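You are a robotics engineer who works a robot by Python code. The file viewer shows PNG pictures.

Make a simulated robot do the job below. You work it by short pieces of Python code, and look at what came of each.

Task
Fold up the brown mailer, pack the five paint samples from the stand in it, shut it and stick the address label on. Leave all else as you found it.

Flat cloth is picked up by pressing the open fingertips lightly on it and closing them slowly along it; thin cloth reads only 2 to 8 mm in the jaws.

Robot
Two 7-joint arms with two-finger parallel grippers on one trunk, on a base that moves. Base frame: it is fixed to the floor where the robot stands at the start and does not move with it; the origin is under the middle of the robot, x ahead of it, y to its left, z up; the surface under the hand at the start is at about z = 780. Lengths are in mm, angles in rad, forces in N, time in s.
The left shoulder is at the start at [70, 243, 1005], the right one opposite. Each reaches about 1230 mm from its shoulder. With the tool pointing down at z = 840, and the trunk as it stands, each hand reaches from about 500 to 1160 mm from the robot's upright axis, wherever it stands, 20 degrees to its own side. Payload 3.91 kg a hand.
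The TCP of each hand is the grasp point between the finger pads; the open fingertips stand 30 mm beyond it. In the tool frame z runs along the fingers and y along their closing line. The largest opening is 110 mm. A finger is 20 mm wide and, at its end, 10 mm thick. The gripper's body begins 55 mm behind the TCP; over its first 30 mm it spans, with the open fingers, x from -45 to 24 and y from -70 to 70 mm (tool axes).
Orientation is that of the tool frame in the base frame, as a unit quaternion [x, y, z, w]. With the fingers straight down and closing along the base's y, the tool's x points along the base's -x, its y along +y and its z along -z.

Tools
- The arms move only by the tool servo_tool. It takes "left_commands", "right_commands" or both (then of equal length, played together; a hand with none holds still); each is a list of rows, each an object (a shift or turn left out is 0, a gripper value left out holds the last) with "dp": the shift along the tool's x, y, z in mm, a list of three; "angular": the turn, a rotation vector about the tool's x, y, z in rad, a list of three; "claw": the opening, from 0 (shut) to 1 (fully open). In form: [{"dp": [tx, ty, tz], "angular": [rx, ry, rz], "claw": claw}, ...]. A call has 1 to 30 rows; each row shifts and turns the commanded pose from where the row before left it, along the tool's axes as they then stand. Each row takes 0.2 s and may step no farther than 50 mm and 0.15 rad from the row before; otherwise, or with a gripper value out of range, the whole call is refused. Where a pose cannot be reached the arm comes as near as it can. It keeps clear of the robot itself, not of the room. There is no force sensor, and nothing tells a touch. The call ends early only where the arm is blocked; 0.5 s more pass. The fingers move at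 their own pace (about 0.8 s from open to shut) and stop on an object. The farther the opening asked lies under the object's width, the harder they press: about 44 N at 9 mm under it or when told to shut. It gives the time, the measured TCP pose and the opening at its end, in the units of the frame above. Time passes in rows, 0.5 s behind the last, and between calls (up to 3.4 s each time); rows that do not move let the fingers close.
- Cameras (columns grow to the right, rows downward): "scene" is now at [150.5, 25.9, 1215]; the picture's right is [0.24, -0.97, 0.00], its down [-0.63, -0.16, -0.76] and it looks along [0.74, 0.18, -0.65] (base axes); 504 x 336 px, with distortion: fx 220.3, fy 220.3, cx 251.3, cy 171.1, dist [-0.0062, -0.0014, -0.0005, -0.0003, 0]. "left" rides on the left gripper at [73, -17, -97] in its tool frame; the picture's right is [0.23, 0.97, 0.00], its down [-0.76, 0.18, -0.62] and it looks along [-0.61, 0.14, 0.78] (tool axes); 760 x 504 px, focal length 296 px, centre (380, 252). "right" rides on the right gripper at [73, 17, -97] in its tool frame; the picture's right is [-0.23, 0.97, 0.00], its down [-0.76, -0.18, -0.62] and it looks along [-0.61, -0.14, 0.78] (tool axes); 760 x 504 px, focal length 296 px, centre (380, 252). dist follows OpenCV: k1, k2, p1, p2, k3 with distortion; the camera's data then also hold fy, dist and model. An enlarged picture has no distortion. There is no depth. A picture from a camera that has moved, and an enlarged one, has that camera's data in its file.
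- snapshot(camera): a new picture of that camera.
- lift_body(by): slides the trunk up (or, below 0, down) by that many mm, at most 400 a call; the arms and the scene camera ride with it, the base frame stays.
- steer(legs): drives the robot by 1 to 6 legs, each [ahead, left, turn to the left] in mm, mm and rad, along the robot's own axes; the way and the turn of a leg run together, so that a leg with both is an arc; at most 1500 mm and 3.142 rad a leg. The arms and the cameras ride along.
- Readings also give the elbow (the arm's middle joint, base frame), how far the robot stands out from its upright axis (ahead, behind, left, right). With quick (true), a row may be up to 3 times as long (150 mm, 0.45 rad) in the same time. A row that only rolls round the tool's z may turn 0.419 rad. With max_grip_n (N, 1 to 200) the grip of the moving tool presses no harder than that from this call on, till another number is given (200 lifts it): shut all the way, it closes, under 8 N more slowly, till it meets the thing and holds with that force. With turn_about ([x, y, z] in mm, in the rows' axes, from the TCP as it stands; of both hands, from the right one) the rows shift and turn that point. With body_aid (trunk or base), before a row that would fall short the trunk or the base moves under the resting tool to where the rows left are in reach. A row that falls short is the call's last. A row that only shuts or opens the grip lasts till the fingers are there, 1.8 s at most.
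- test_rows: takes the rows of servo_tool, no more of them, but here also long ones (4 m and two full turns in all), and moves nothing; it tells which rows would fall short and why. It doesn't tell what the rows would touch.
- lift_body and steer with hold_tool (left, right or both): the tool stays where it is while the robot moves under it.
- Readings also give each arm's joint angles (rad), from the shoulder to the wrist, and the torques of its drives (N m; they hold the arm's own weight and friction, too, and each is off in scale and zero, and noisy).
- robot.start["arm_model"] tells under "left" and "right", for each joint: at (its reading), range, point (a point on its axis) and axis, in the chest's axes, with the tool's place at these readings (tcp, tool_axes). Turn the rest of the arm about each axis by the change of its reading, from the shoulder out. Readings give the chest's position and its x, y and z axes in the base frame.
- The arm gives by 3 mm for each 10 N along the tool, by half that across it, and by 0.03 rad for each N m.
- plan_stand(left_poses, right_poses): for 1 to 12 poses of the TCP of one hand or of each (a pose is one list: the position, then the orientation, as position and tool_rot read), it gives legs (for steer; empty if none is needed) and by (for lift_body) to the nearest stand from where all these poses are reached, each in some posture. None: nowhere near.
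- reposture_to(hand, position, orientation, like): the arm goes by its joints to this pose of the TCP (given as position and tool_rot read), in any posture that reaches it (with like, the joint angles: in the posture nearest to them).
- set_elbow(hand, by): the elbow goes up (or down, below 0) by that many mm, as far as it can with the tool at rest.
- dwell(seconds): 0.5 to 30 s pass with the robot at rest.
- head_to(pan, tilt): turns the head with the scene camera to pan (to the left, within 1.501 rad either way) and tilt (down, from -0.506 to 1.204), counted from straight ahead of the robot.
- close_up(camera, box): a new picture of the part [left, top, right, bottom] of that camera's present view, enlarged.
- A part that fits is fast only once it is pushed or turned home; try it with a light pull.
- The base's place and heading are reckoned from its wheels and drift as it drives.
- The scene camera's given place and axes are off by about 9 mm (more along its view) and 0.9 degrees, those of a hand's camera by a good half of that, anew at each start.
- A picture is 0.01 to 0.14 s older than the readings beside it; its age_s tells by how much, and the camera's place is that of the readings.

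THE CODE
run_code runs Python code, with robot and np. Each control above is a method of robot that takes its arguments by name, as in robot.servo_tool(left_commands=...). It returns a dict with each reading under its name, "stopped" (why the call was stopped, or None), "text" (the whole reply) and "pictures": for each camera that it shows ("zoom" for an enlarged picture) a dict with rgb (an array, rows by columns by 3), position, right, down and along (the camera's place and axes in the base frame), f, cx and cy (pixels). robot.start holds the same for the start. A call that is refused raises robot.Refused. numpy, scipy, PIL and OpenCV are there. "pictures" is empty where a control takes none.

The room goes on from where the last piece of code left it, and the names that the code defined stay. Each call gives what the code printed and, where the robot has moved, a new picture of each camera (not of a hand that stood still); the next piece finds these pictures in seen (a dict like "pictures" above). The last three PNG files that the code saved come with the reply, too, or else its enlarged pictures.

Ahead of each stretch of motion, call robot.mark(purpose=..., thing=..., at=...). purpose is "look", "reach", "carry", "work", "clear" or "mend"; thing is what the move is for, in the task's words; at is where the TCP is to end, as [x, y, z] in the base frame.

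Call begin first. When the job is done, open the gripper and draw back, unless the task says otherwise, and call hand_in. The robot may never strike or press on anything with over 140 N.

Request:
begin()

```text
The code runs in /workdir/runs/start0.
t: 0.0
left_position: [497.1, 487.7, 1067.7]
left_tool_rot: [0.001, 1.0, 0.0, 0.0]
left_width: 110.2
left_joint angles: [0.178, 1.876, 0.213, 2.182, 2.044, -1.702, 0.648]
left_joint torques: [19.96, 26.65, 8.65, -9.16, -0.13, 0.11, 0.06]
left_elbow: [78.0, 759.1, 1177.9]
right_position: [633.3, -96.4, 999.9]
right_tool_rot: [0.0, 1.0, -0.001, -0.001]
right_width: 110.2
right_joint angles: [1.506, 0.653, -1.101, 2.051, -1.417, 1.972, -1.726]
right_joint torques: [28.44, 2.62, 15.01, 4.26, -0.54, 0.53, -0.66]
right_elbow: [521.3, -545.8, 992.6]
trunk travel left (down, up): [-450.0, 490.0]
robot x, y, heading: [-0.3, 0.3, 0.003]
stands out: [686.0, 270.0, 855.0, 635.0]
chest position: [6.5, 2.1, 1003.4]
chest axes: [[1.0, 0.0, -0.0071], [0.0, 1.0, -0.0024], [0.0071, 0.0024, 1.0]]
head pan, tilt: [0.246, 0.7]
at 0 s; pictures: scene, right, left
```

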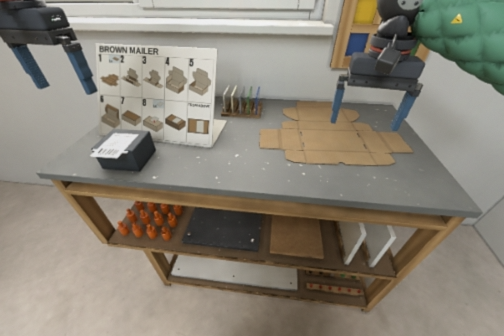

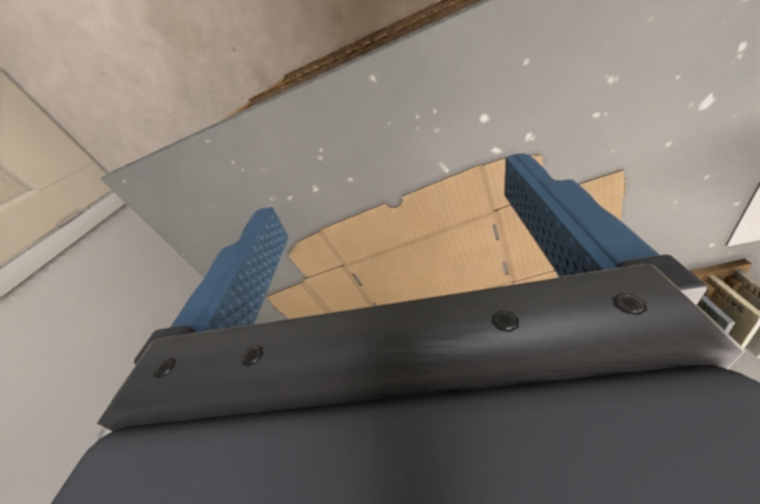

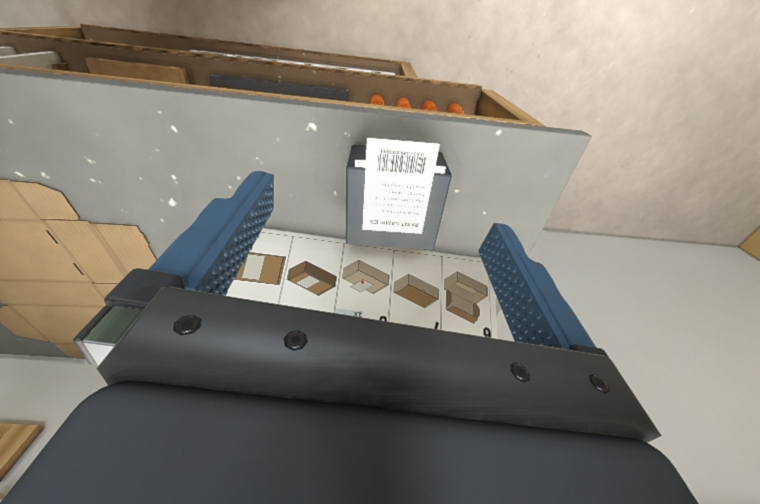

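```python
from PIL import Image
def sv(p,n):
    Image.fromarray(p['rgb']).save(n)
r=robot.close_up(camera='scene',box=[90,35,230,155]); z1=r['pictures']['zoom']; sv(z1,'a.png'); print(r['text'])
r=robot.close_up(camera='scene',box=[250,80,430,180]); z2=r['pictures']['zoom']; sv(z2,'b.png')
r=robot.close_up(camera='scene',box=[205,70,285,130]); z3=r['pictures']['zoom']; sv(z3,'c.png')
print({k:v for k,v in z3.items() if k!='rgb'}, z3['rgb'].shape)
print(robot.start.keys()); print(robot.start['arm_model'])
```

```text
2.75 times; it has an f, cx and cy of its own
{'position': array([ 150.5,   25.9, 1215. ]), 'right': array([ 2.429e-01, -9.701e-01,  6.000e-04]), 'down': array([-0.6298, -0.1581, -0.7605]), 'along': array([ 0.7378,  0.1844, -0.6493]), 'f': 1217.5, 'cx': 286.7, 'cy': 559.0, 'age_s': 0.049} (332, 504, 3)
dict_keys(['stopped', 'text', 't', 'left_position', 'left_tool_rot', 'left_width', 'left_joint angles', 'left_joint torques', 'left_elbow', 'right_position', 'right_tool_rot', 'right_width', 'right_joint angles', 'right_joint torques', 'right_elbow', 'trunk travel left (down, up)', 'robot x, y, heading', 'stands out', 'chest position', 'chest axes', 'head pan, tilt', 'pictures', 'arm_model'])
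{'left': {'at': [0.17837, 1.87623, 0.21258, 2.18079, 2.04291, -1.70222, 0.64717], 'range': [[-1.15192, 2.96706], [-0.40143, 2.56563], [-2.56563, 2.56563], [0.03491, 2.51327], [-2.86234, 2.86234], [-2.00713, 2.00713], [-3.00197, 3.00197]], 'point': [[62.9, 153.5, 1.5], [62.9, 240.1, 1.7], [53.9, 394.8, 50.0], [67.2, 753.1, 176.8], [211.1, 685.1, 216.1], [478.9, 481.9, 263.3], [479.6, 482.1, 208.3]], 'axis': [[0.0, -1.0, -0.0024], [0.9829, -0.0004, 0.1844], [0.0554, -0.953, -0.2977], [0.3793, 0.2959, -0.8767], [-0.7888, 0.5987, -0.1391], [-0.6033, -0.7974, -0.0114], [-0.0134, -0.0041, 0.9999]], 'slides': [False, False, False, False, False, False, False], 'tcp': [481.4, 482.7, 73.4], 'tool_axes': [[-0.9999, 0.0005, -0.0134], [0.0005, 1.0, 0.0041], [0.0134, 0.0041, -0.9999]]}, 'right': {'at': [1.50587, 0.65328, -1.10148, 2.05041, -1.41738, 1.97257, -1.72578], 'range': [[-1.15192, 2.96706], [-0.40143, 2.56563], [-2.56563, 2.56563], [0.03491, 2.51327], [-2.86234, 2.86234], [-2.00713, 2.00713], [-3.00197, 3.00197]], 'point': [[62.9, -158.2, 0.8], [62.9, -244.9, 0.6], [191.5, -343.5, -7.1], [512.7, -547.2, -9.3], [570.4, -410.1, 59.6], [617.1, -102.0, 194.1], [617.9, -101.8, 139.1]], 'axis': [[0.0, -1.0, -0.0024], [-0.0578, 0.0023, -0.9983], [0.7928, -0.6077, -0.0473], [-0.223, -0.3613, 0.9054], [0.1375, 0.9078, 0.3962], [-0.9878, 0.1551, -0.0125], [0.0133, 0.0035, -0.9999]], 'slides': [False, False, False, False, False, False, False], 'tcp': [619.6, -101.3, 4.1], 'tool_axes': [[-0.9999, 0.0007, -0.0132], [0.0006, 1.0, 0.0035], [0.0133, 0.0035, -0.9999]]}}
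at 0 s; pictures: a.png, b.png, c.png
```

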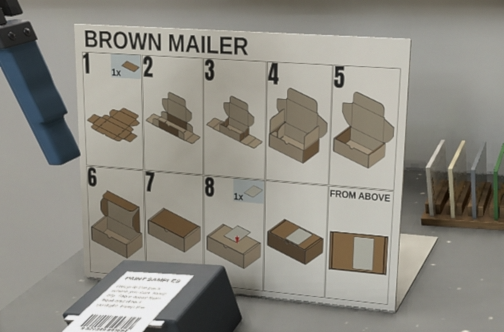

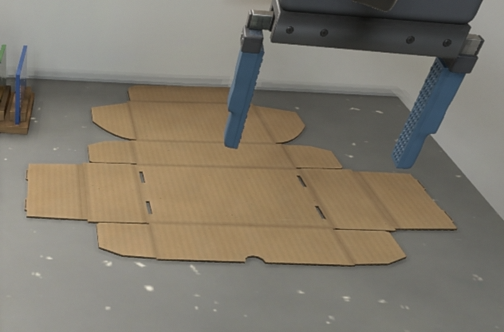

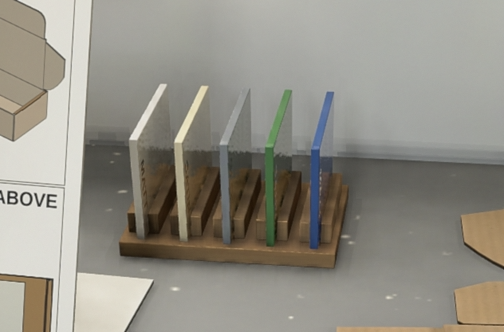

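```python
def zoom(cam,box,name=None,scale=2):
    r=robot.close_up(camera=cam,box=box); z=r['pictures']['zoom']
    if name:
        im=Image.fromarray(z['rgb']); im=im.resize((im.width*scale,im.height*scale),Image.LANCZOS); im.save(name)
    return z
zoom('scene',[96,50,166,100],'a.png')
zoom('scene',[145,55,215,105],'b.png')
zoom('scene',[96,95,166,145],'c.png')
```

```text
at 0 s; pictures: a.png, b.png, c.png
```

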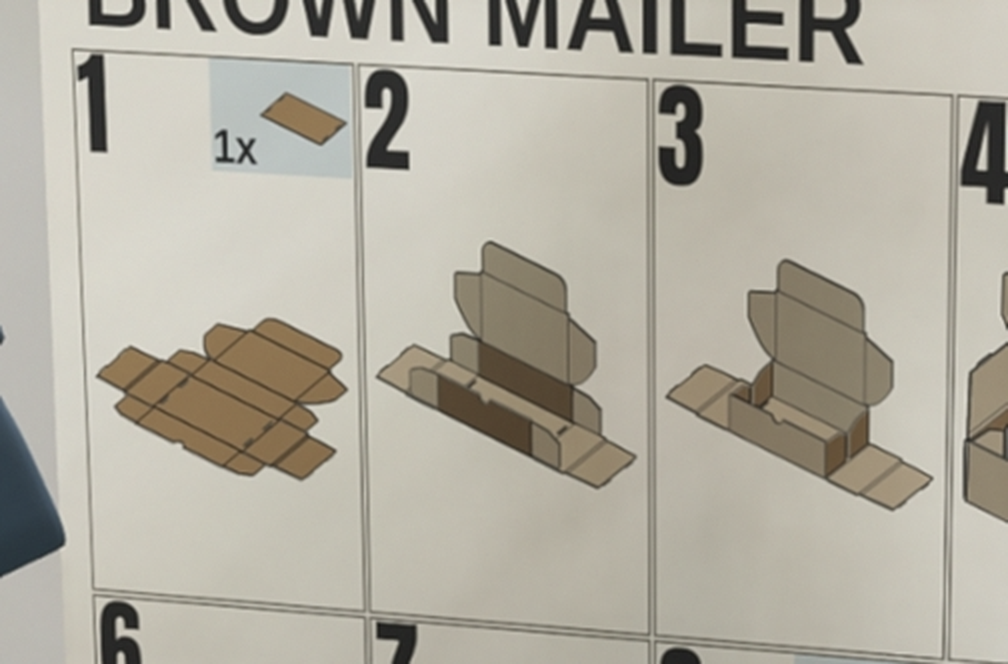

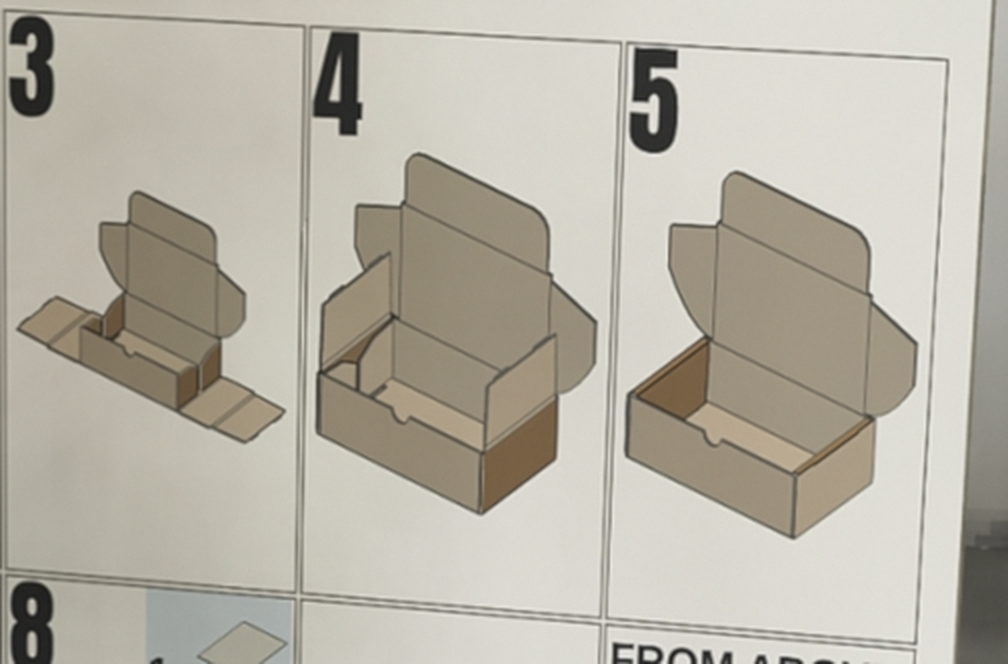

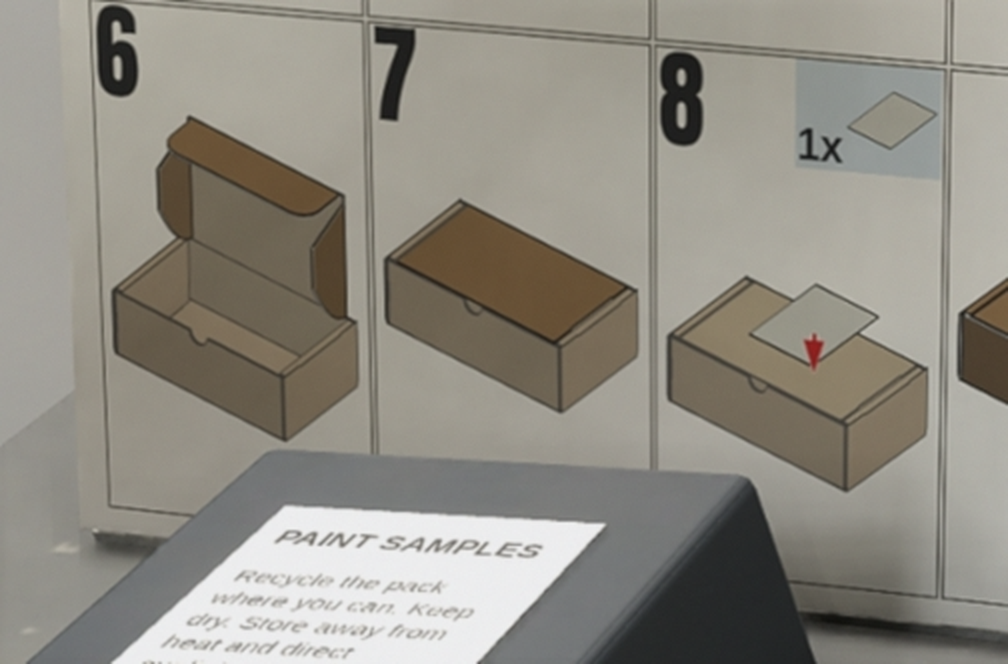

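```python
zoom('scene',[145,95,215,145],'a.png')
zoom('scene',[85,120,165,175],'b.png')
zoom('left',[230,120,520,330],'c.png',1)
```

```text
at 0 s; pictures: a.png, b.png, c.png
```

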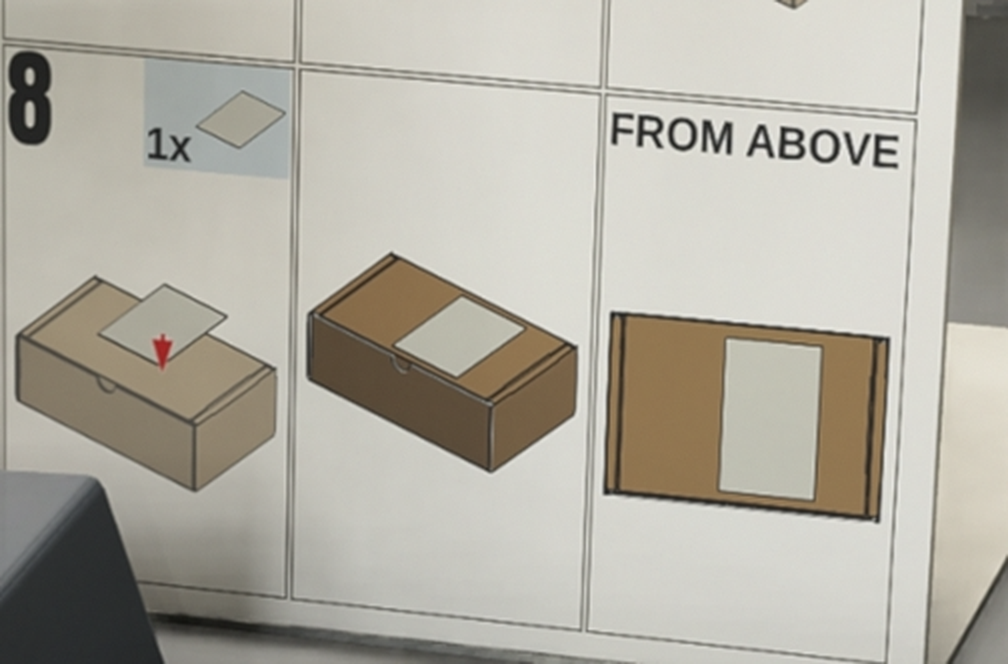

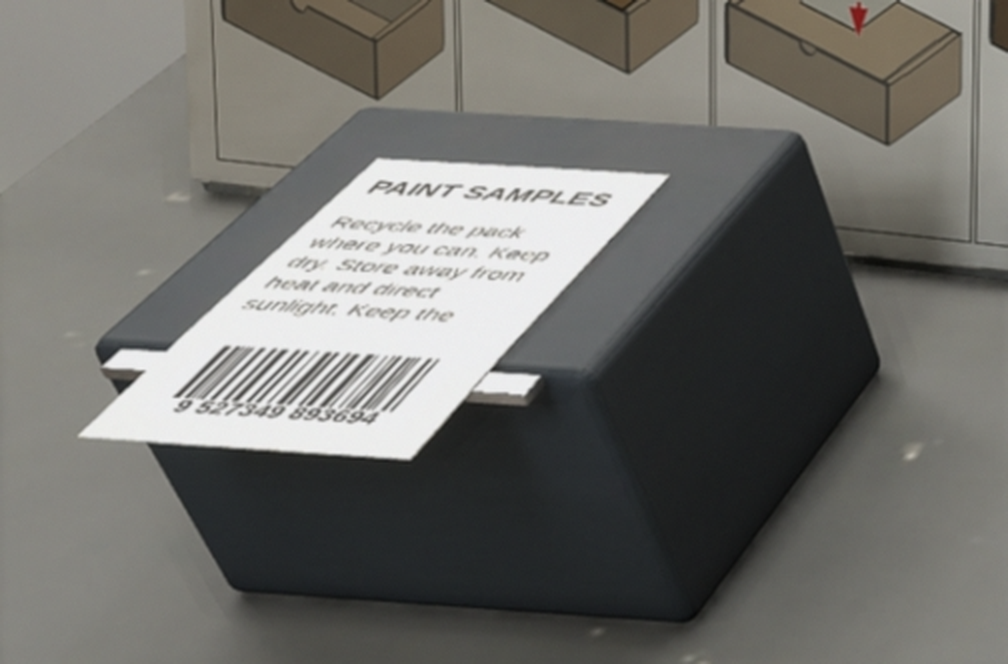

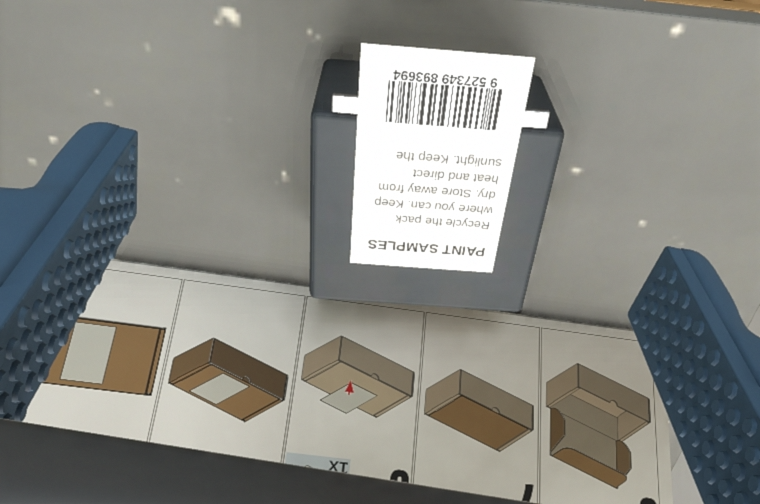

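```python
import cv2
from scipy.spatial.transform import Rotation as Rot
def proj(p,X):
    X=np.asarray(X,float); d=X-p['position']
    x=d@p['right']; y=d@p['down']; z=d@p['along']
    xn=x/z; yn=y/z
    if 'dist' in p:
        k1,k2,p1,p2,k3=p['dist']; r2=xn*xn+yn*yn; c=1+k1*r2+k2*r2**2+k3*r2**3
        xn,yn=xn*c+2*p1*xn*yn+p2*(r2+2*xn*xn), yn*c+p1*(r2+2*yn*yn)+2*p2*xn*yn
    return np.stack([p['cx']+p['f']*xn,p['cy']+p.get('fy',p['f'])*yn],-1)
def ray(p,u,v):
    xn=(u-p['cx'])/p['f']; yn=(v-p['cy'])/p.get('fy',p['f'])
    if 'dist' in p:
        K=np.eye(3); xn,yn=cv2.undistortPoints(np.array([[[xn,yn]]],float),K,np.array(p['dist'],float))[0,0]
    d=p['right']*xn+p['down']*yn+p['along']; return d/np.linalg.norm(d)
def bp(p,u,v,z=780,ax=2):
    d=ray(p,u,v); return p['position']+d*(z-p['position'][ax])/d[ax]
def tri(obs):
    A=np.zeros((3,3)); b=np.zeros(3)
    for p,u,v in obs:
        d=ray(p,u,v); M=np.eye(3)-np.outer(d,d); A+=M; b+=M@p['position']
    X=np.linalg.solve(A,b)
    res=[np.linalg.norm(np.cross(X-p['position'],ray(p,u,v))) for p,u,v in obs]
    return X,res
def ortho(p,x0,x1,y0,y1,z,s=2,name=None,grid=50):
    xs=np.arange(x1,x0,-1/s); ys=np.arange(y1,y0,-1/s)
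    Xg,Yg=np.meshgrid(xs,ys,indexing='ij')
    P=np.stack([Xg,Yg,np.full_like(Xg,z)],-1)
    uv=proj(p,P).astype(np.float32)
    im=cv2.remap(np.ascontiguousarray(p['rgb']),uv[...,0],uv[...,1],cv2.INTER_CUBIC)
    if grid:
        for x in np.arange(np.ceil(x0/grid)*grid,x1,grid):
            r=int((x1-x)*s); cv2.line(im,(0,r),(12,r),(255,0,0),1); cv2.putText(im,str(int(x)),(14,r+4),0,0.4,(255,0,0),1)
            for y in np.arange(np.ceil(y0/grid)*grid,y1,grid):
                c=int((y1-y)*s); cv2.drawMarker(im,(c,r),(255,0,0),0,5,1)
        for y in np.arange(np.ceil(y0/grid)*grid,y1,grid):
            c=int((y1-y)*s); cv2.putText(im,str(int(y)),(c-12,14),0,0.4,(255,0,0),1)
    if name: Image.fromarray(im).save(name)
    return im
S0=robot.start['pictures']
print({k:v for k,v in S0['scene'].items() if k!='rgb'})
ortho(z2,480,1000,-420,200,782,2,'a.png')
ortho(S0['right'],480,1000,-420,200,782,2,'b.png')
ortho(S0['scene'],350,1100,-600,800,780,0.8,'c.png',100);
```

```text
{'position': array([ 150.5,   25.9, 1215. ]), 'right': array([ 2.429e-01, -9.701e-01,  6.000e-04]), 'down': array([-0.6298, -0.1581, -0.7605]), 'along': array([ 0.7378,  0.1844, -0.6493]), 'f': 220.3, 'cx': 251.3, 'cy': 171.1, 'fy': 220.3, 'dist': array([-0.0062, -0.0014, -0.0005, -0.0003,  0.    ]), 'model': 'radial', 'age_s': 0.049}
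at 0 s; pictures: a.png, b.png, c.png
```

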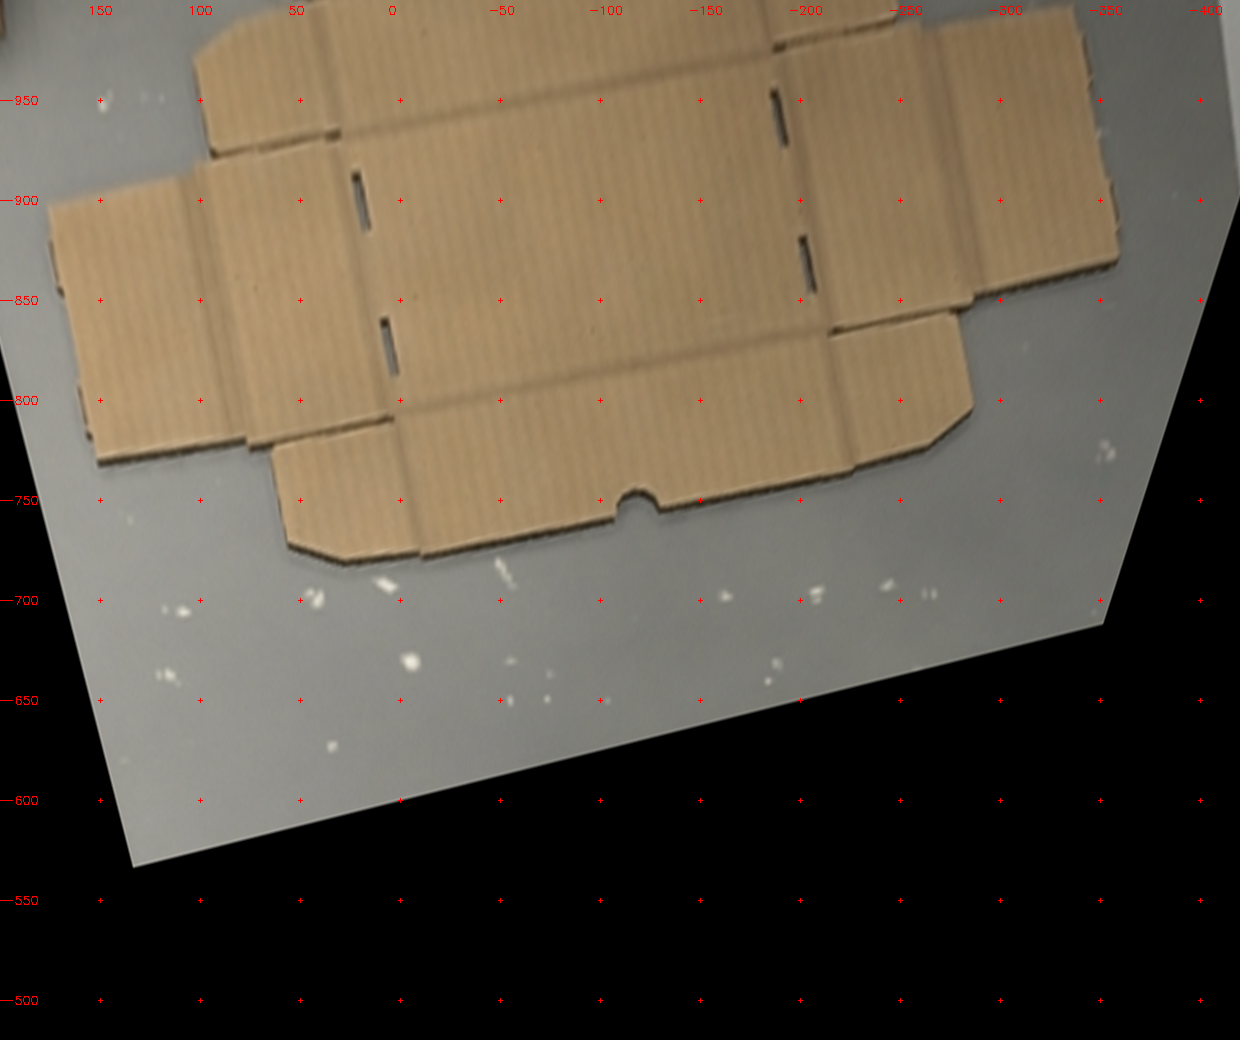

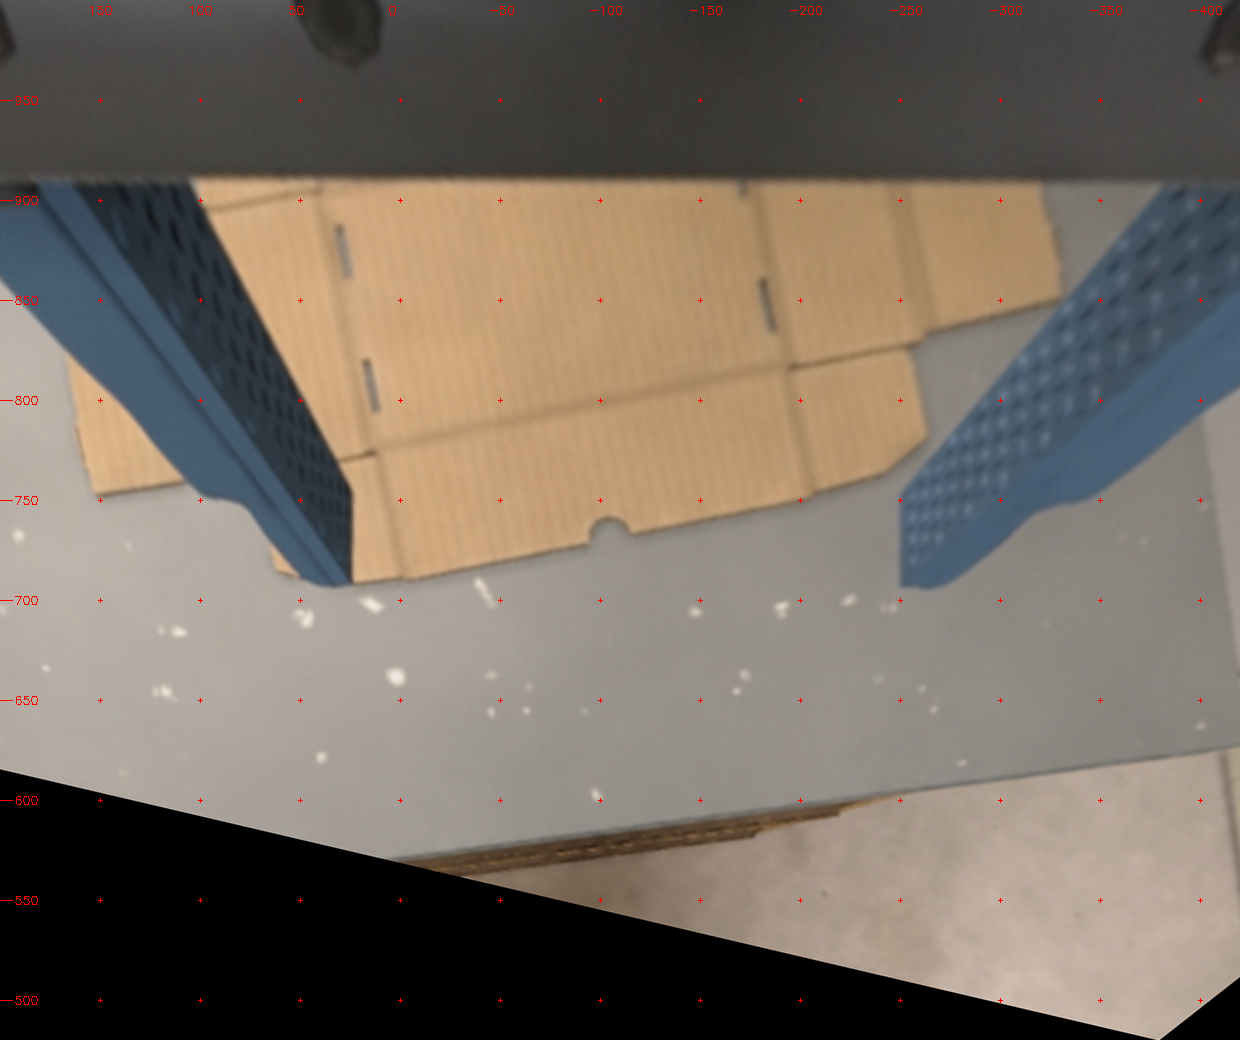

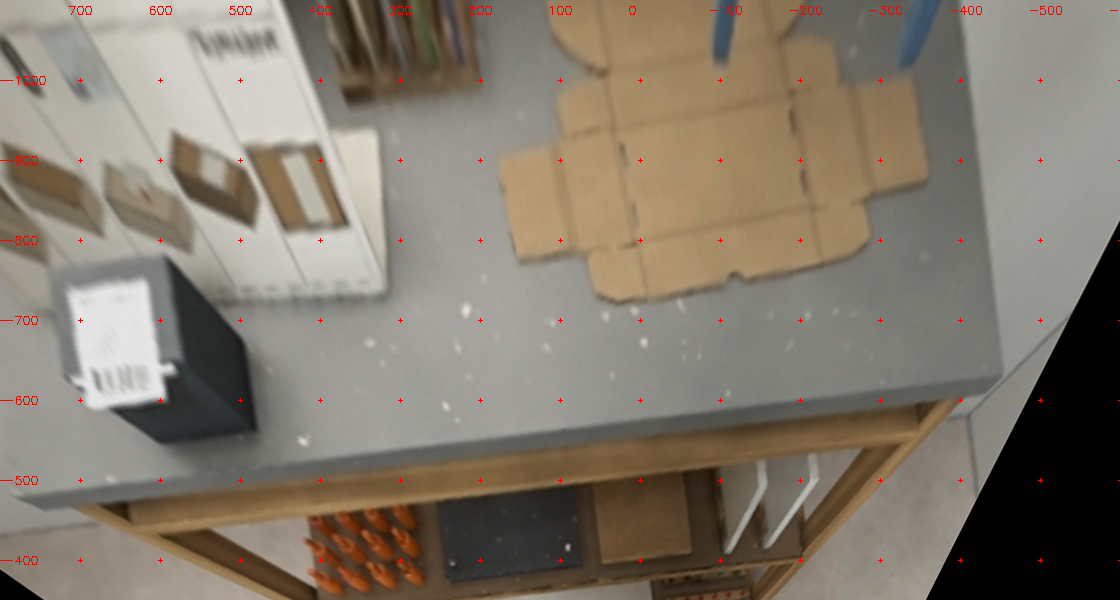

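```python
za=zoom('scene',[252,120,322,170],'a.png')
zb=zoom('scene',[350,120,420,170],'b.png')
zc=zoom('scene',[275,92,365,142],'c.png')
```

```text
at 0 s; pictures: a.png, b.png, c.png
```

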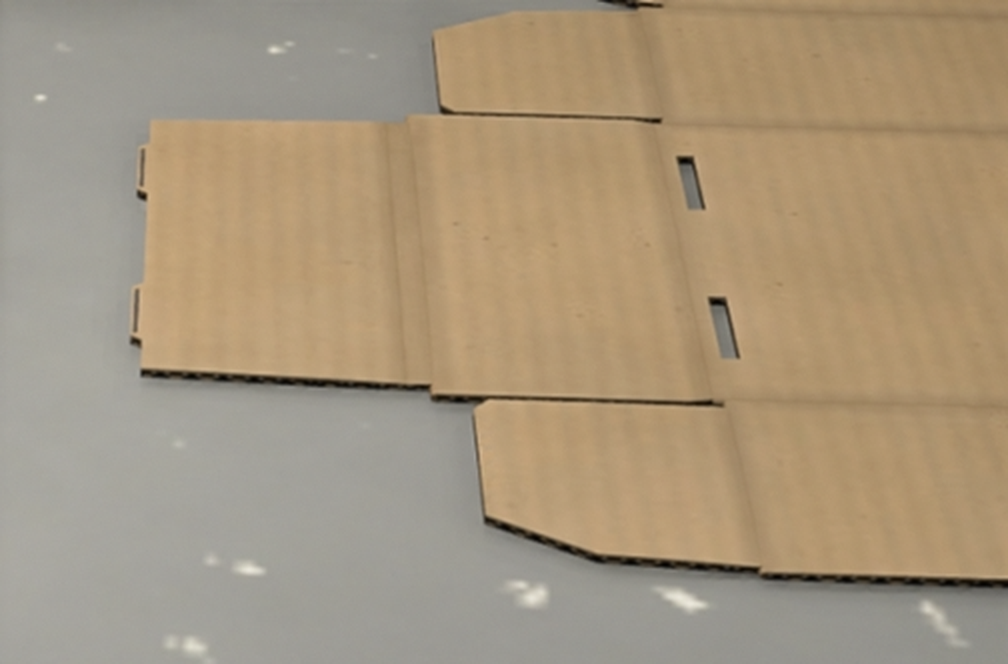

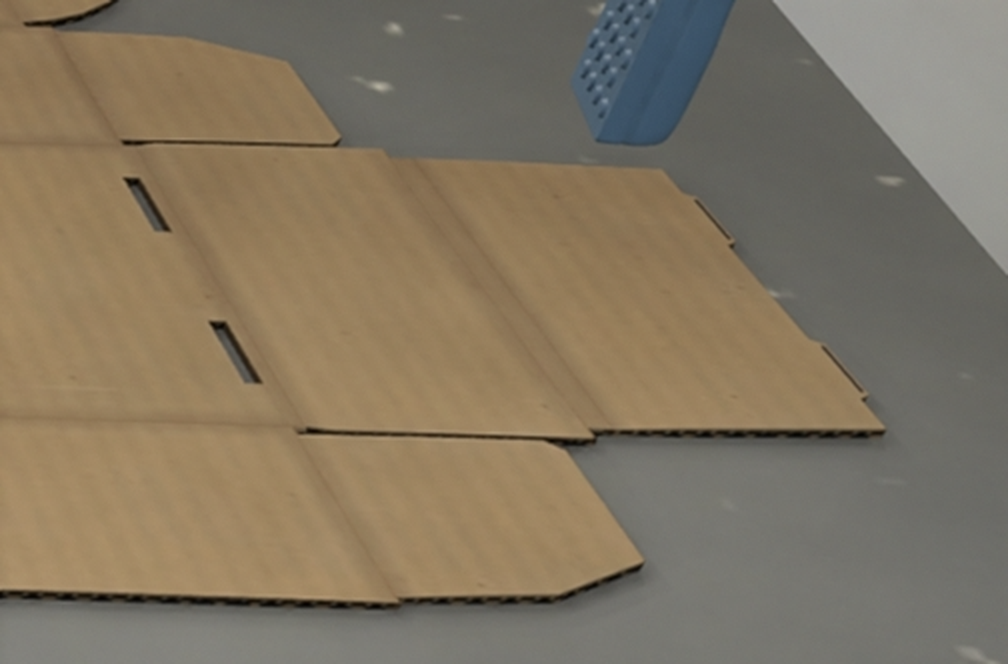

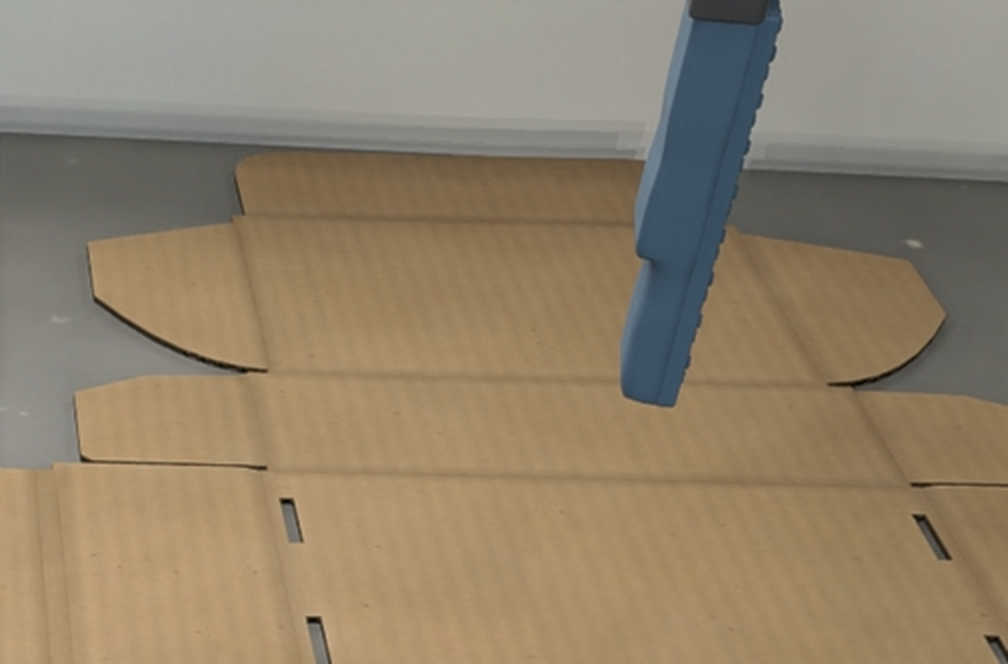

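```python
zl=zoom('left',[0,170,200,370],'a.png',1)
zr1=zoom('right',[255,190,455,330],'b.png',1)
zr2=zoom('right',[450,140,650,290],'c.png',1)
```

```text
at 0 s; pictures: a.png, b.png, c.png
```

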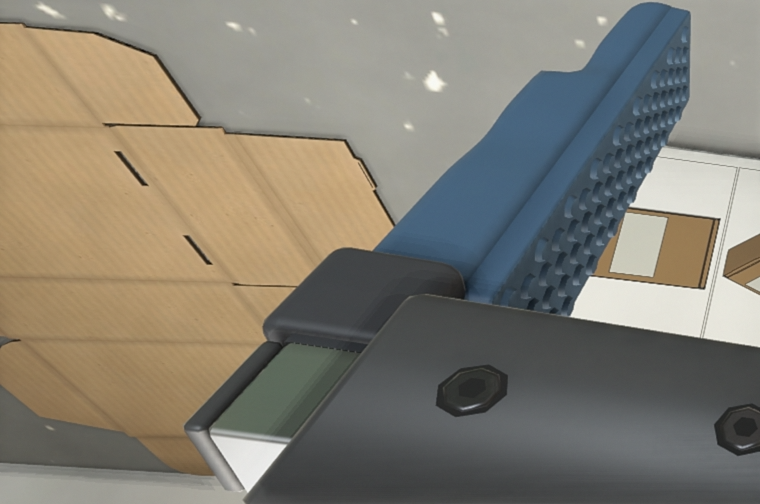

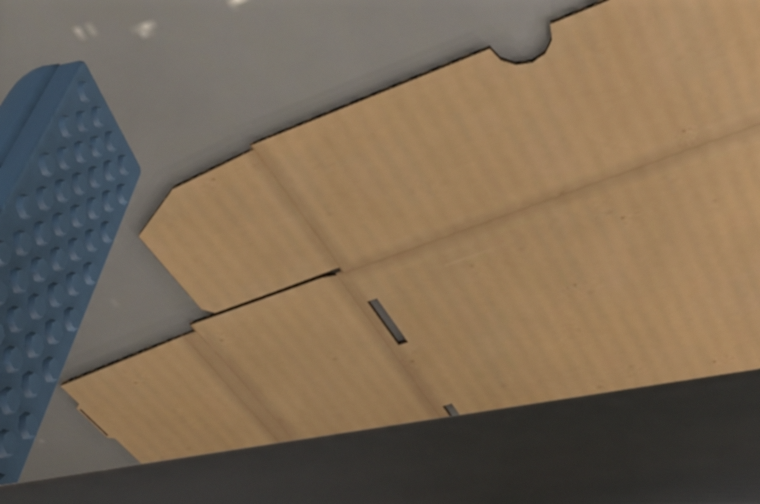

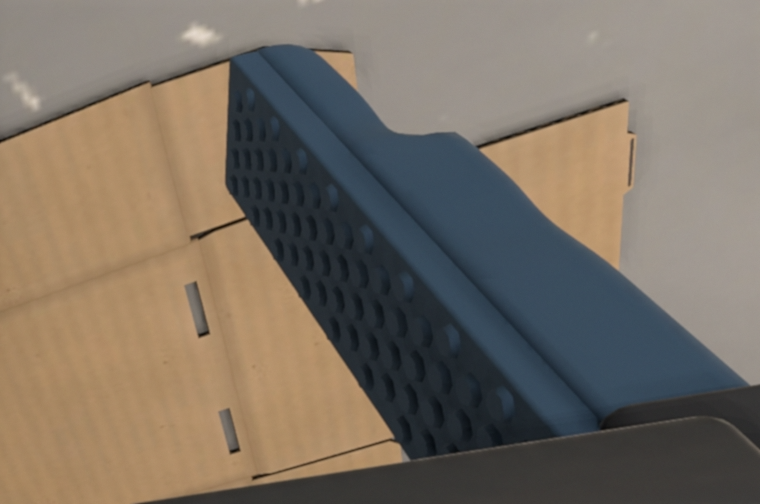

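```python
st=robot.start
def Rq(q): return Rot.from_quat(q).as_matrix()
for h,zs in (('right',[zr1,zr2]),('left',[zl])):
    R=Rq(st[h+'_tool_rot']); P=np.array(st[h+'_position'])
    for z in zs:
        print(h,[np.round(proj(z,P+R@np.array([x,y,30.])),1).tolist() for y in(-55.1,55.1) for x in (10,-10)])
    p=S0[h]; print(R.T@(p['position']-P),R.T@p['right'],R.T@p['down'],R.T@p['along'])
zs_tab=zoom('scene',[150,130,290,200]); zs_tab2=zoom('scene',[270,140,420,210])
zl_tab=zoom('left',[0,80,280,250]); zl_tab2=zoom('left',[250,90,600,260])
zr_tab=zoom('right',[180,40,480,240]); zr_tab2=zoom('right',[460,0,760,200])
def ortho_multi(ps,*a,**k):
    name=k.pop('name',None); out=None
    for p in ps:
        im=ortho(p,*a,**k)
        if out is None: out=im
        else:
            m=(im.sum(2)>0)&((out.sum(2)==0)); out[m]=im[m]
    if name: Image.fromarray(out).save(name)
    return out
ortho_multi([zs_tab,zs_tab2,S0['scene']],480,800,-350,550,780,1.5,name='a.png')
ortho_multi([zl_tab,zl_tab2,S0['left']],480,800,-350,550,780,1.5,name='b.png')
ortho_multi([zr_tab,zr_tab2,S0['right']],480,800,-350,550,780,1.5,name='c.png');
```

```text
right [[77.7, 84.8], [138.0, 196.7], [896.8, -90.8], [894.4, 47.9]]
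right [[-557.4, 247.2], [-501.1, 351.6], [207.1, 83.2], [204.9, 212.7]]
[ 72.79468501  15.10531499 -97.28501063] [-0.2278974   0.9736974  -0.00250319] [-0.76005204 -0.17944796 -0.6245637 ] [-0.60866287 -0.14043713  0.78096667]
left [[668.2, -8.8], [669.0, 88.4], [1242.0, 113.1], [1199.1, 191.6]]
[ 72.26605543 -17.04456606 -96.8       ] [2.26848348e-01 9.73948252e-01 3.00000000e-04] [-0.76294567  0.17792625 -0.6215    ] [-0.60531959  0.14081092  0.7834    ]
at 0 s; pictures: a.png, b.png, c.png
```

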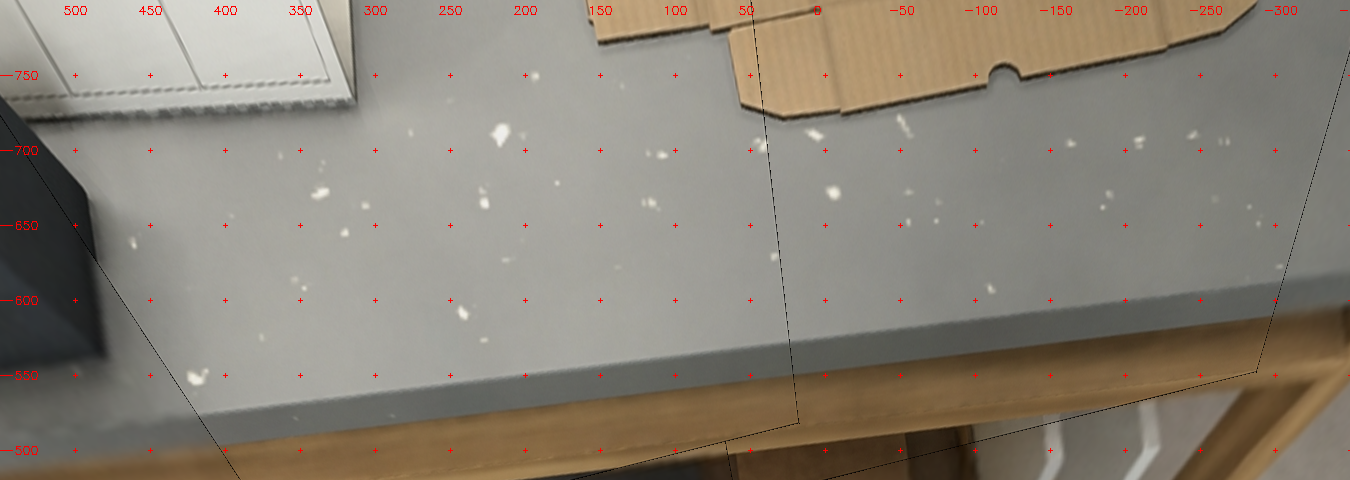

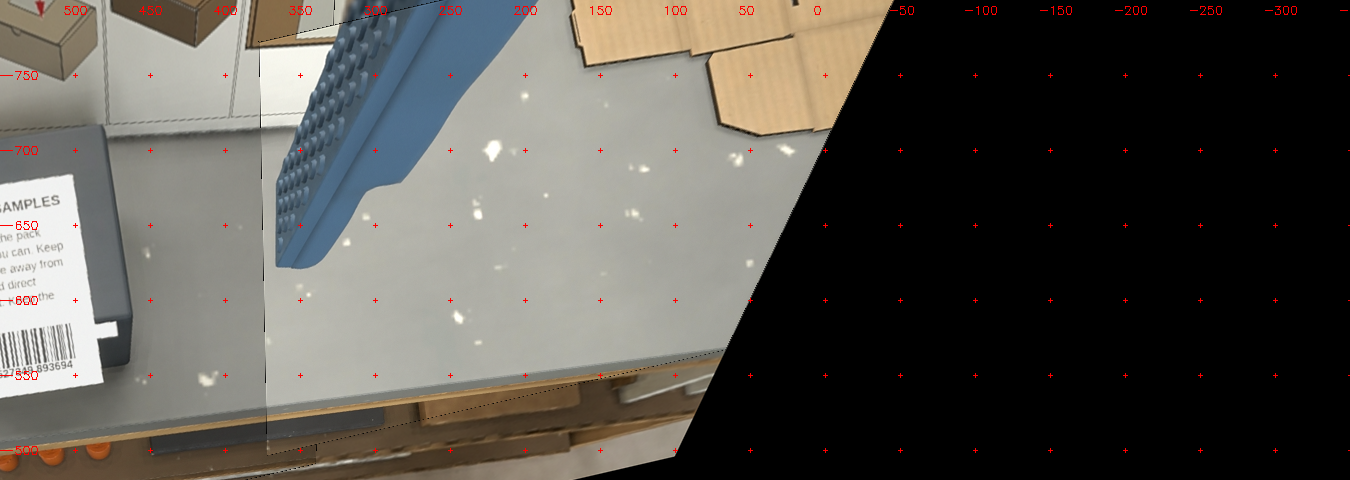

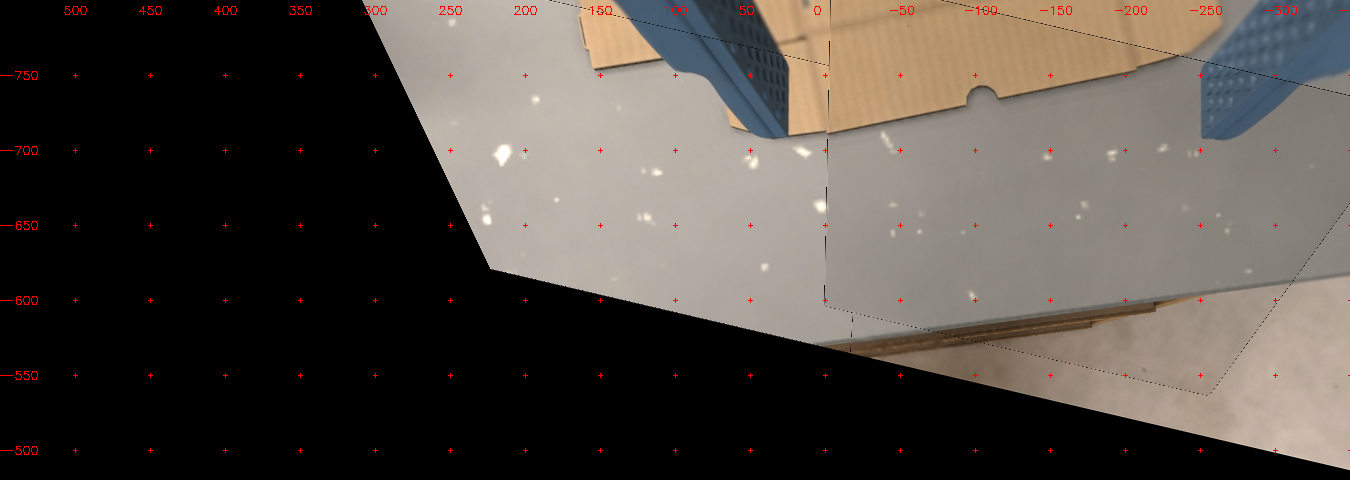

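```python
zl2=zoom('left',[450,200,570,290],'a.png',1)
zl1=zoom('left',[200,155,320,245],'b.png',1)
from scipy.optimize import least_squares
def centro(im,c,r,w=7):
    g=im.astype(float).sum(2); sub=g[r-w:r+w+1,c-w:c+w+1]; bg=np.median(g[r-w-4:r+w+5,c-w-4:c+w+5]); s=np.clip(sub-bg-0.35*(sub.max()-bg),0,None)
    yy,xx=np.mgrid[-w:w+1,-w:w+1]; return c+(s*xx).sum()/s.sum(), r+(s*yy).sum()/s.sum()
A=dict(s=ortho_multi([zs_tab,zs_tab2,S0['scene']],480,800,-350,550,780,1.5,grid=0),l=ortho_multi([zl_tab,zl_tab2,S0['left']],480,800,-350,550,780,1.5,grid=0),r=ortho_multi([zr_tab,zr_tab2,S0['right']],480,800,-350,550,780,1.5,grid=0))
pts=[dict(s=(501,134),l=(493,150),r=(503,154)),dict(s=(535,76),l=(525,96),r=(536,99)),dict(s=(484,203),l=(478,214),r=(487,219)),dict(s=(557,183),l=(546,195),r=(557,200)),dict(s=(662,155),l=(644,168),r=(657,172)),dict(s=(651,203),l=(633,214),r=(646,217)),dict(s=(774,257),l=(750,263),r=(765,267)),dict(s=(814,135),l=(786,150),r=(803,151)),dict(s=(463,313),l=(458,317)),dict(s=(484,340),l=(478,343)),dict(s=(196,378),l=(207,380)),dict(s=(133,243),l=(147,253)),dict(s=(345,232),l=(346,242)),dict(s=(834,193),r=(821,206)),dict(s=(991,289),r=(972,295)),dict(s=(937,221),r=(919,232)),dict(s=(1071,143),r=(1047,157)),dict(s=(1103,207),r=(1078,217)),dict(s=(1139,141),r=(1112,155)),dict(s=(1193,135),r=(1163,148)),dict(s=(1258,224),r=(1227,231)),dict(s=(1280,266),r=(1248,271)),dict(s=(908,222),r=(893,233))]
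cam={'s':'scene','l':'left','r':'right'}
OBS=[]
for i,d in enumerate(pts):
    for k,(c,r) in d.items():
        c,r=centro(A[k],c,r); X=np.array([800-r/1.5,550-c/1.5,780]); p=S0[cam[k]]; u,v=proj(p,X); OBS.append((cam[k],p,u,v,i))
print(len(OBS))
```

```text
54
at 0 s; pictures: a.png, b.png
```

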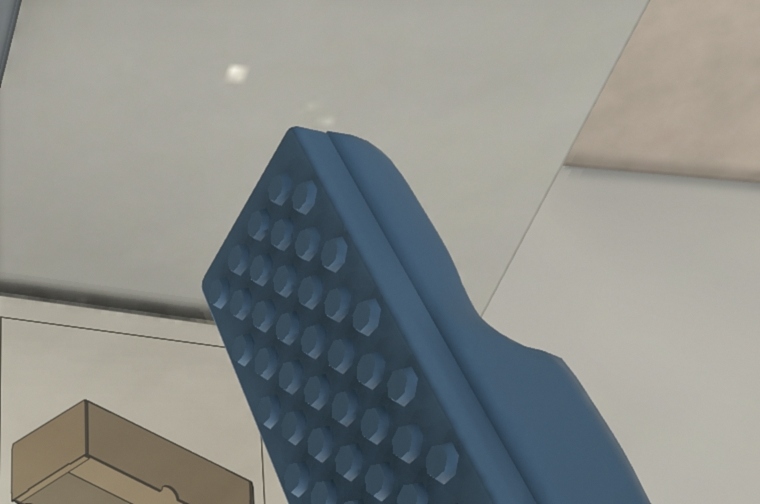

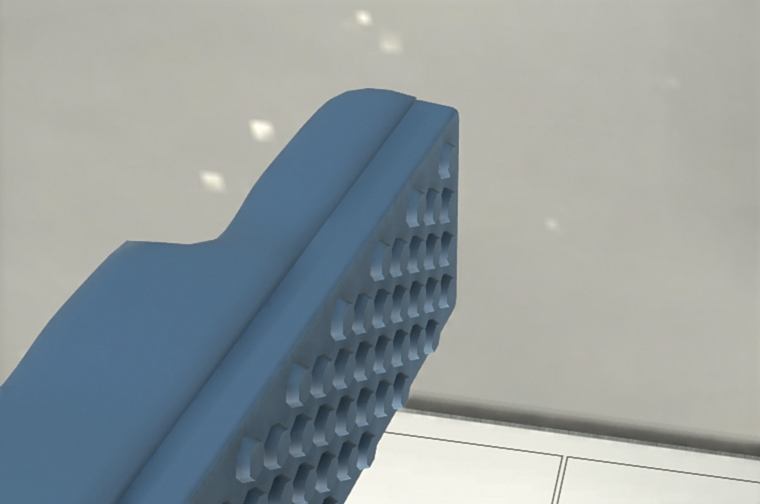

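```python
CAL={'scene':np.zeros(6),'left':np.zeros(6),'right':np.zeros(6)}
def cor(p,c,par=None):
    par=CAL[c] if par is None else par
    M=np.stack([p['right'],p['down'],p['along']],1)
    U,_,Vt=np.linalg.svd(M); M=U@Vt
    M2=M@Rot.from_rotvec(par[3:]).as_matrix()
    q=dict(p); q['position']=p['position']+M@par[:3]; q['right'],q['down'],q['along']=M2.T
    return q
FIX=[]
def fing(h,z,uv,xyz):
    R=Rq(st[h+'_tool_rot']); P=np.array(st[h+'_position']); FIX.append((h,z,uv[0],uv[1],P+R@np.array(xyz,float)))
fing('right',zr1,(82,61),(10,-55,30)); fing('right',zr1,(141,170),(-10,-55,30)); fing('right',zr2,(230,58),(10,55,30)); fing('right',zr2,(227,190),(-10,55,30))
fing('left',zl1,(459,108),(10,-55,30)); fing('left',zl1,(457,303),(-10,-55,30)); fing('left',zl2,(292,125),(10,55,30)); fing('left',zl2,(201,286),(-10,55,30))
NP=len(pts)
def resid(x,wf=1.0):
    par={'scene':x[0:6],'left':x[6:12],'right':x[12:18]}; zt=x[18]; XY=x[19:].reshape(-1,2)
    r=[]
    for c,p,u,v,i in OBS:
        q=cor(p,c,par[c]); r+=list((proj(q,[*XY[i],zt])-[u,v])/0.25)
    for c,p,u,v,X in FIX:
        q=cor(p,c,par[c]); r+=list((proj(q,X)-[u,v])/p['f']*150/1.0*wf)
    r+=list(par['scene'][:3]/[5,5,8])+list(par['scene'][3:]/0.009)
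    for c in('left','right'): r+=list(par[c][:3]/[3,3,4])+list(par[c][3:]/0.005)
    r.append((zt-780)/8)
    return np.array(r)
x0=np.r_[np.zeros(18),780,np.concatenate([[800-d['s'][1]/1.5,550-d['s'][0]/1.5] for d in pts])]
for wf in(0,1):
    s=least_squares(resid,x0,args=(wf,)); x=s.x
    cov=np.linalg.inv(s.jac.T@s.jac)
    print(wf,s.cost,np.round(x[:18].reshape(3,6),4),x[18],np.sqrt(cov[18,18]),x[19:21],x[19+26:19+28], np.sqrt(np.diag(cov))[19:21])
print(np.round(s.fun[108:124],2))
```

```text
0 8.436808181480012 [[ 4.60700e-01  2.83900e-01  2.26216e+01 -6.50000e-03 -3.80000e-03
  -3.70000e-03]
 [ 1.52220e+00 -1.01050e+00 -5.33510e+00 -4.00000e-04 -6.10000e-03
  -3.70000e-03]
 [-1.12300e+00  1.08190e+00  1.17700e-01 -5.00000e-03 -3.00000e-03
   2.40000e-03]] 778.5642512572794 3.4395496078302172 [701.86228676 214.4151798 ] [666.04451018   1.22330751] [3.16627808 2.20321157]
1 11.391541585115258 [[ 2.65370e+00  2.77300e-01  2.53314e+01 -6.60000e-03 -4.70000e-03
  -5.80000e-03]
 [-1.51440e+00 -2.56980e+00 -3.80730e+00 -1.50000e-03 -4.50000e-03
  -6.30000e-03]
 [-1.43950e+00  2.22340e+00  2.58920e+00 -4.50000e-03 -1.90000e-03
  -4.00000e-04]] 777.8469849504862 1.3572911017541367 [702.71726011 212.93233827] [6.67657327e+02 2.41163423e-01] [1.14806471 0.55010135]
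[ 0.29 -0.    0.57  0.88 -0.25 -0.39 -0.42 -0.06 -0.13 -0.37 -0.17  0.67
  0.11 -0.63 -0.2  -0.04]
at 0 s; pictures: none, as the robot has not moved
```

```python
CAL['scene']=x[0:6].copy(); CAL['left']=x[6:12].copy(); CAL['right']=x[12:18].copy(); ZT=x[18]
C=lambda p,c='scene':cor(p,c)
zd=zoom('scene',[300,115,380,170])
ortho_multi([C(za),C(zb),C(zc),C(zd),C(z2)],680,1230,-380,220,ZT+3,2,name='a.png')
ortho_multi([C(zr1,'right'),C(zr2,'right'),C(S0['right'],'right')],680,930,-380,220,ZT+3,2,name='b.png')
ortho_multi([C(zl,'left'),C(S0['left'],'left')],680,1230,-100,220,ZT+3,2,name='c.png');
```

```text
at 0 s; pictures: a.png, b.png, c.png
```

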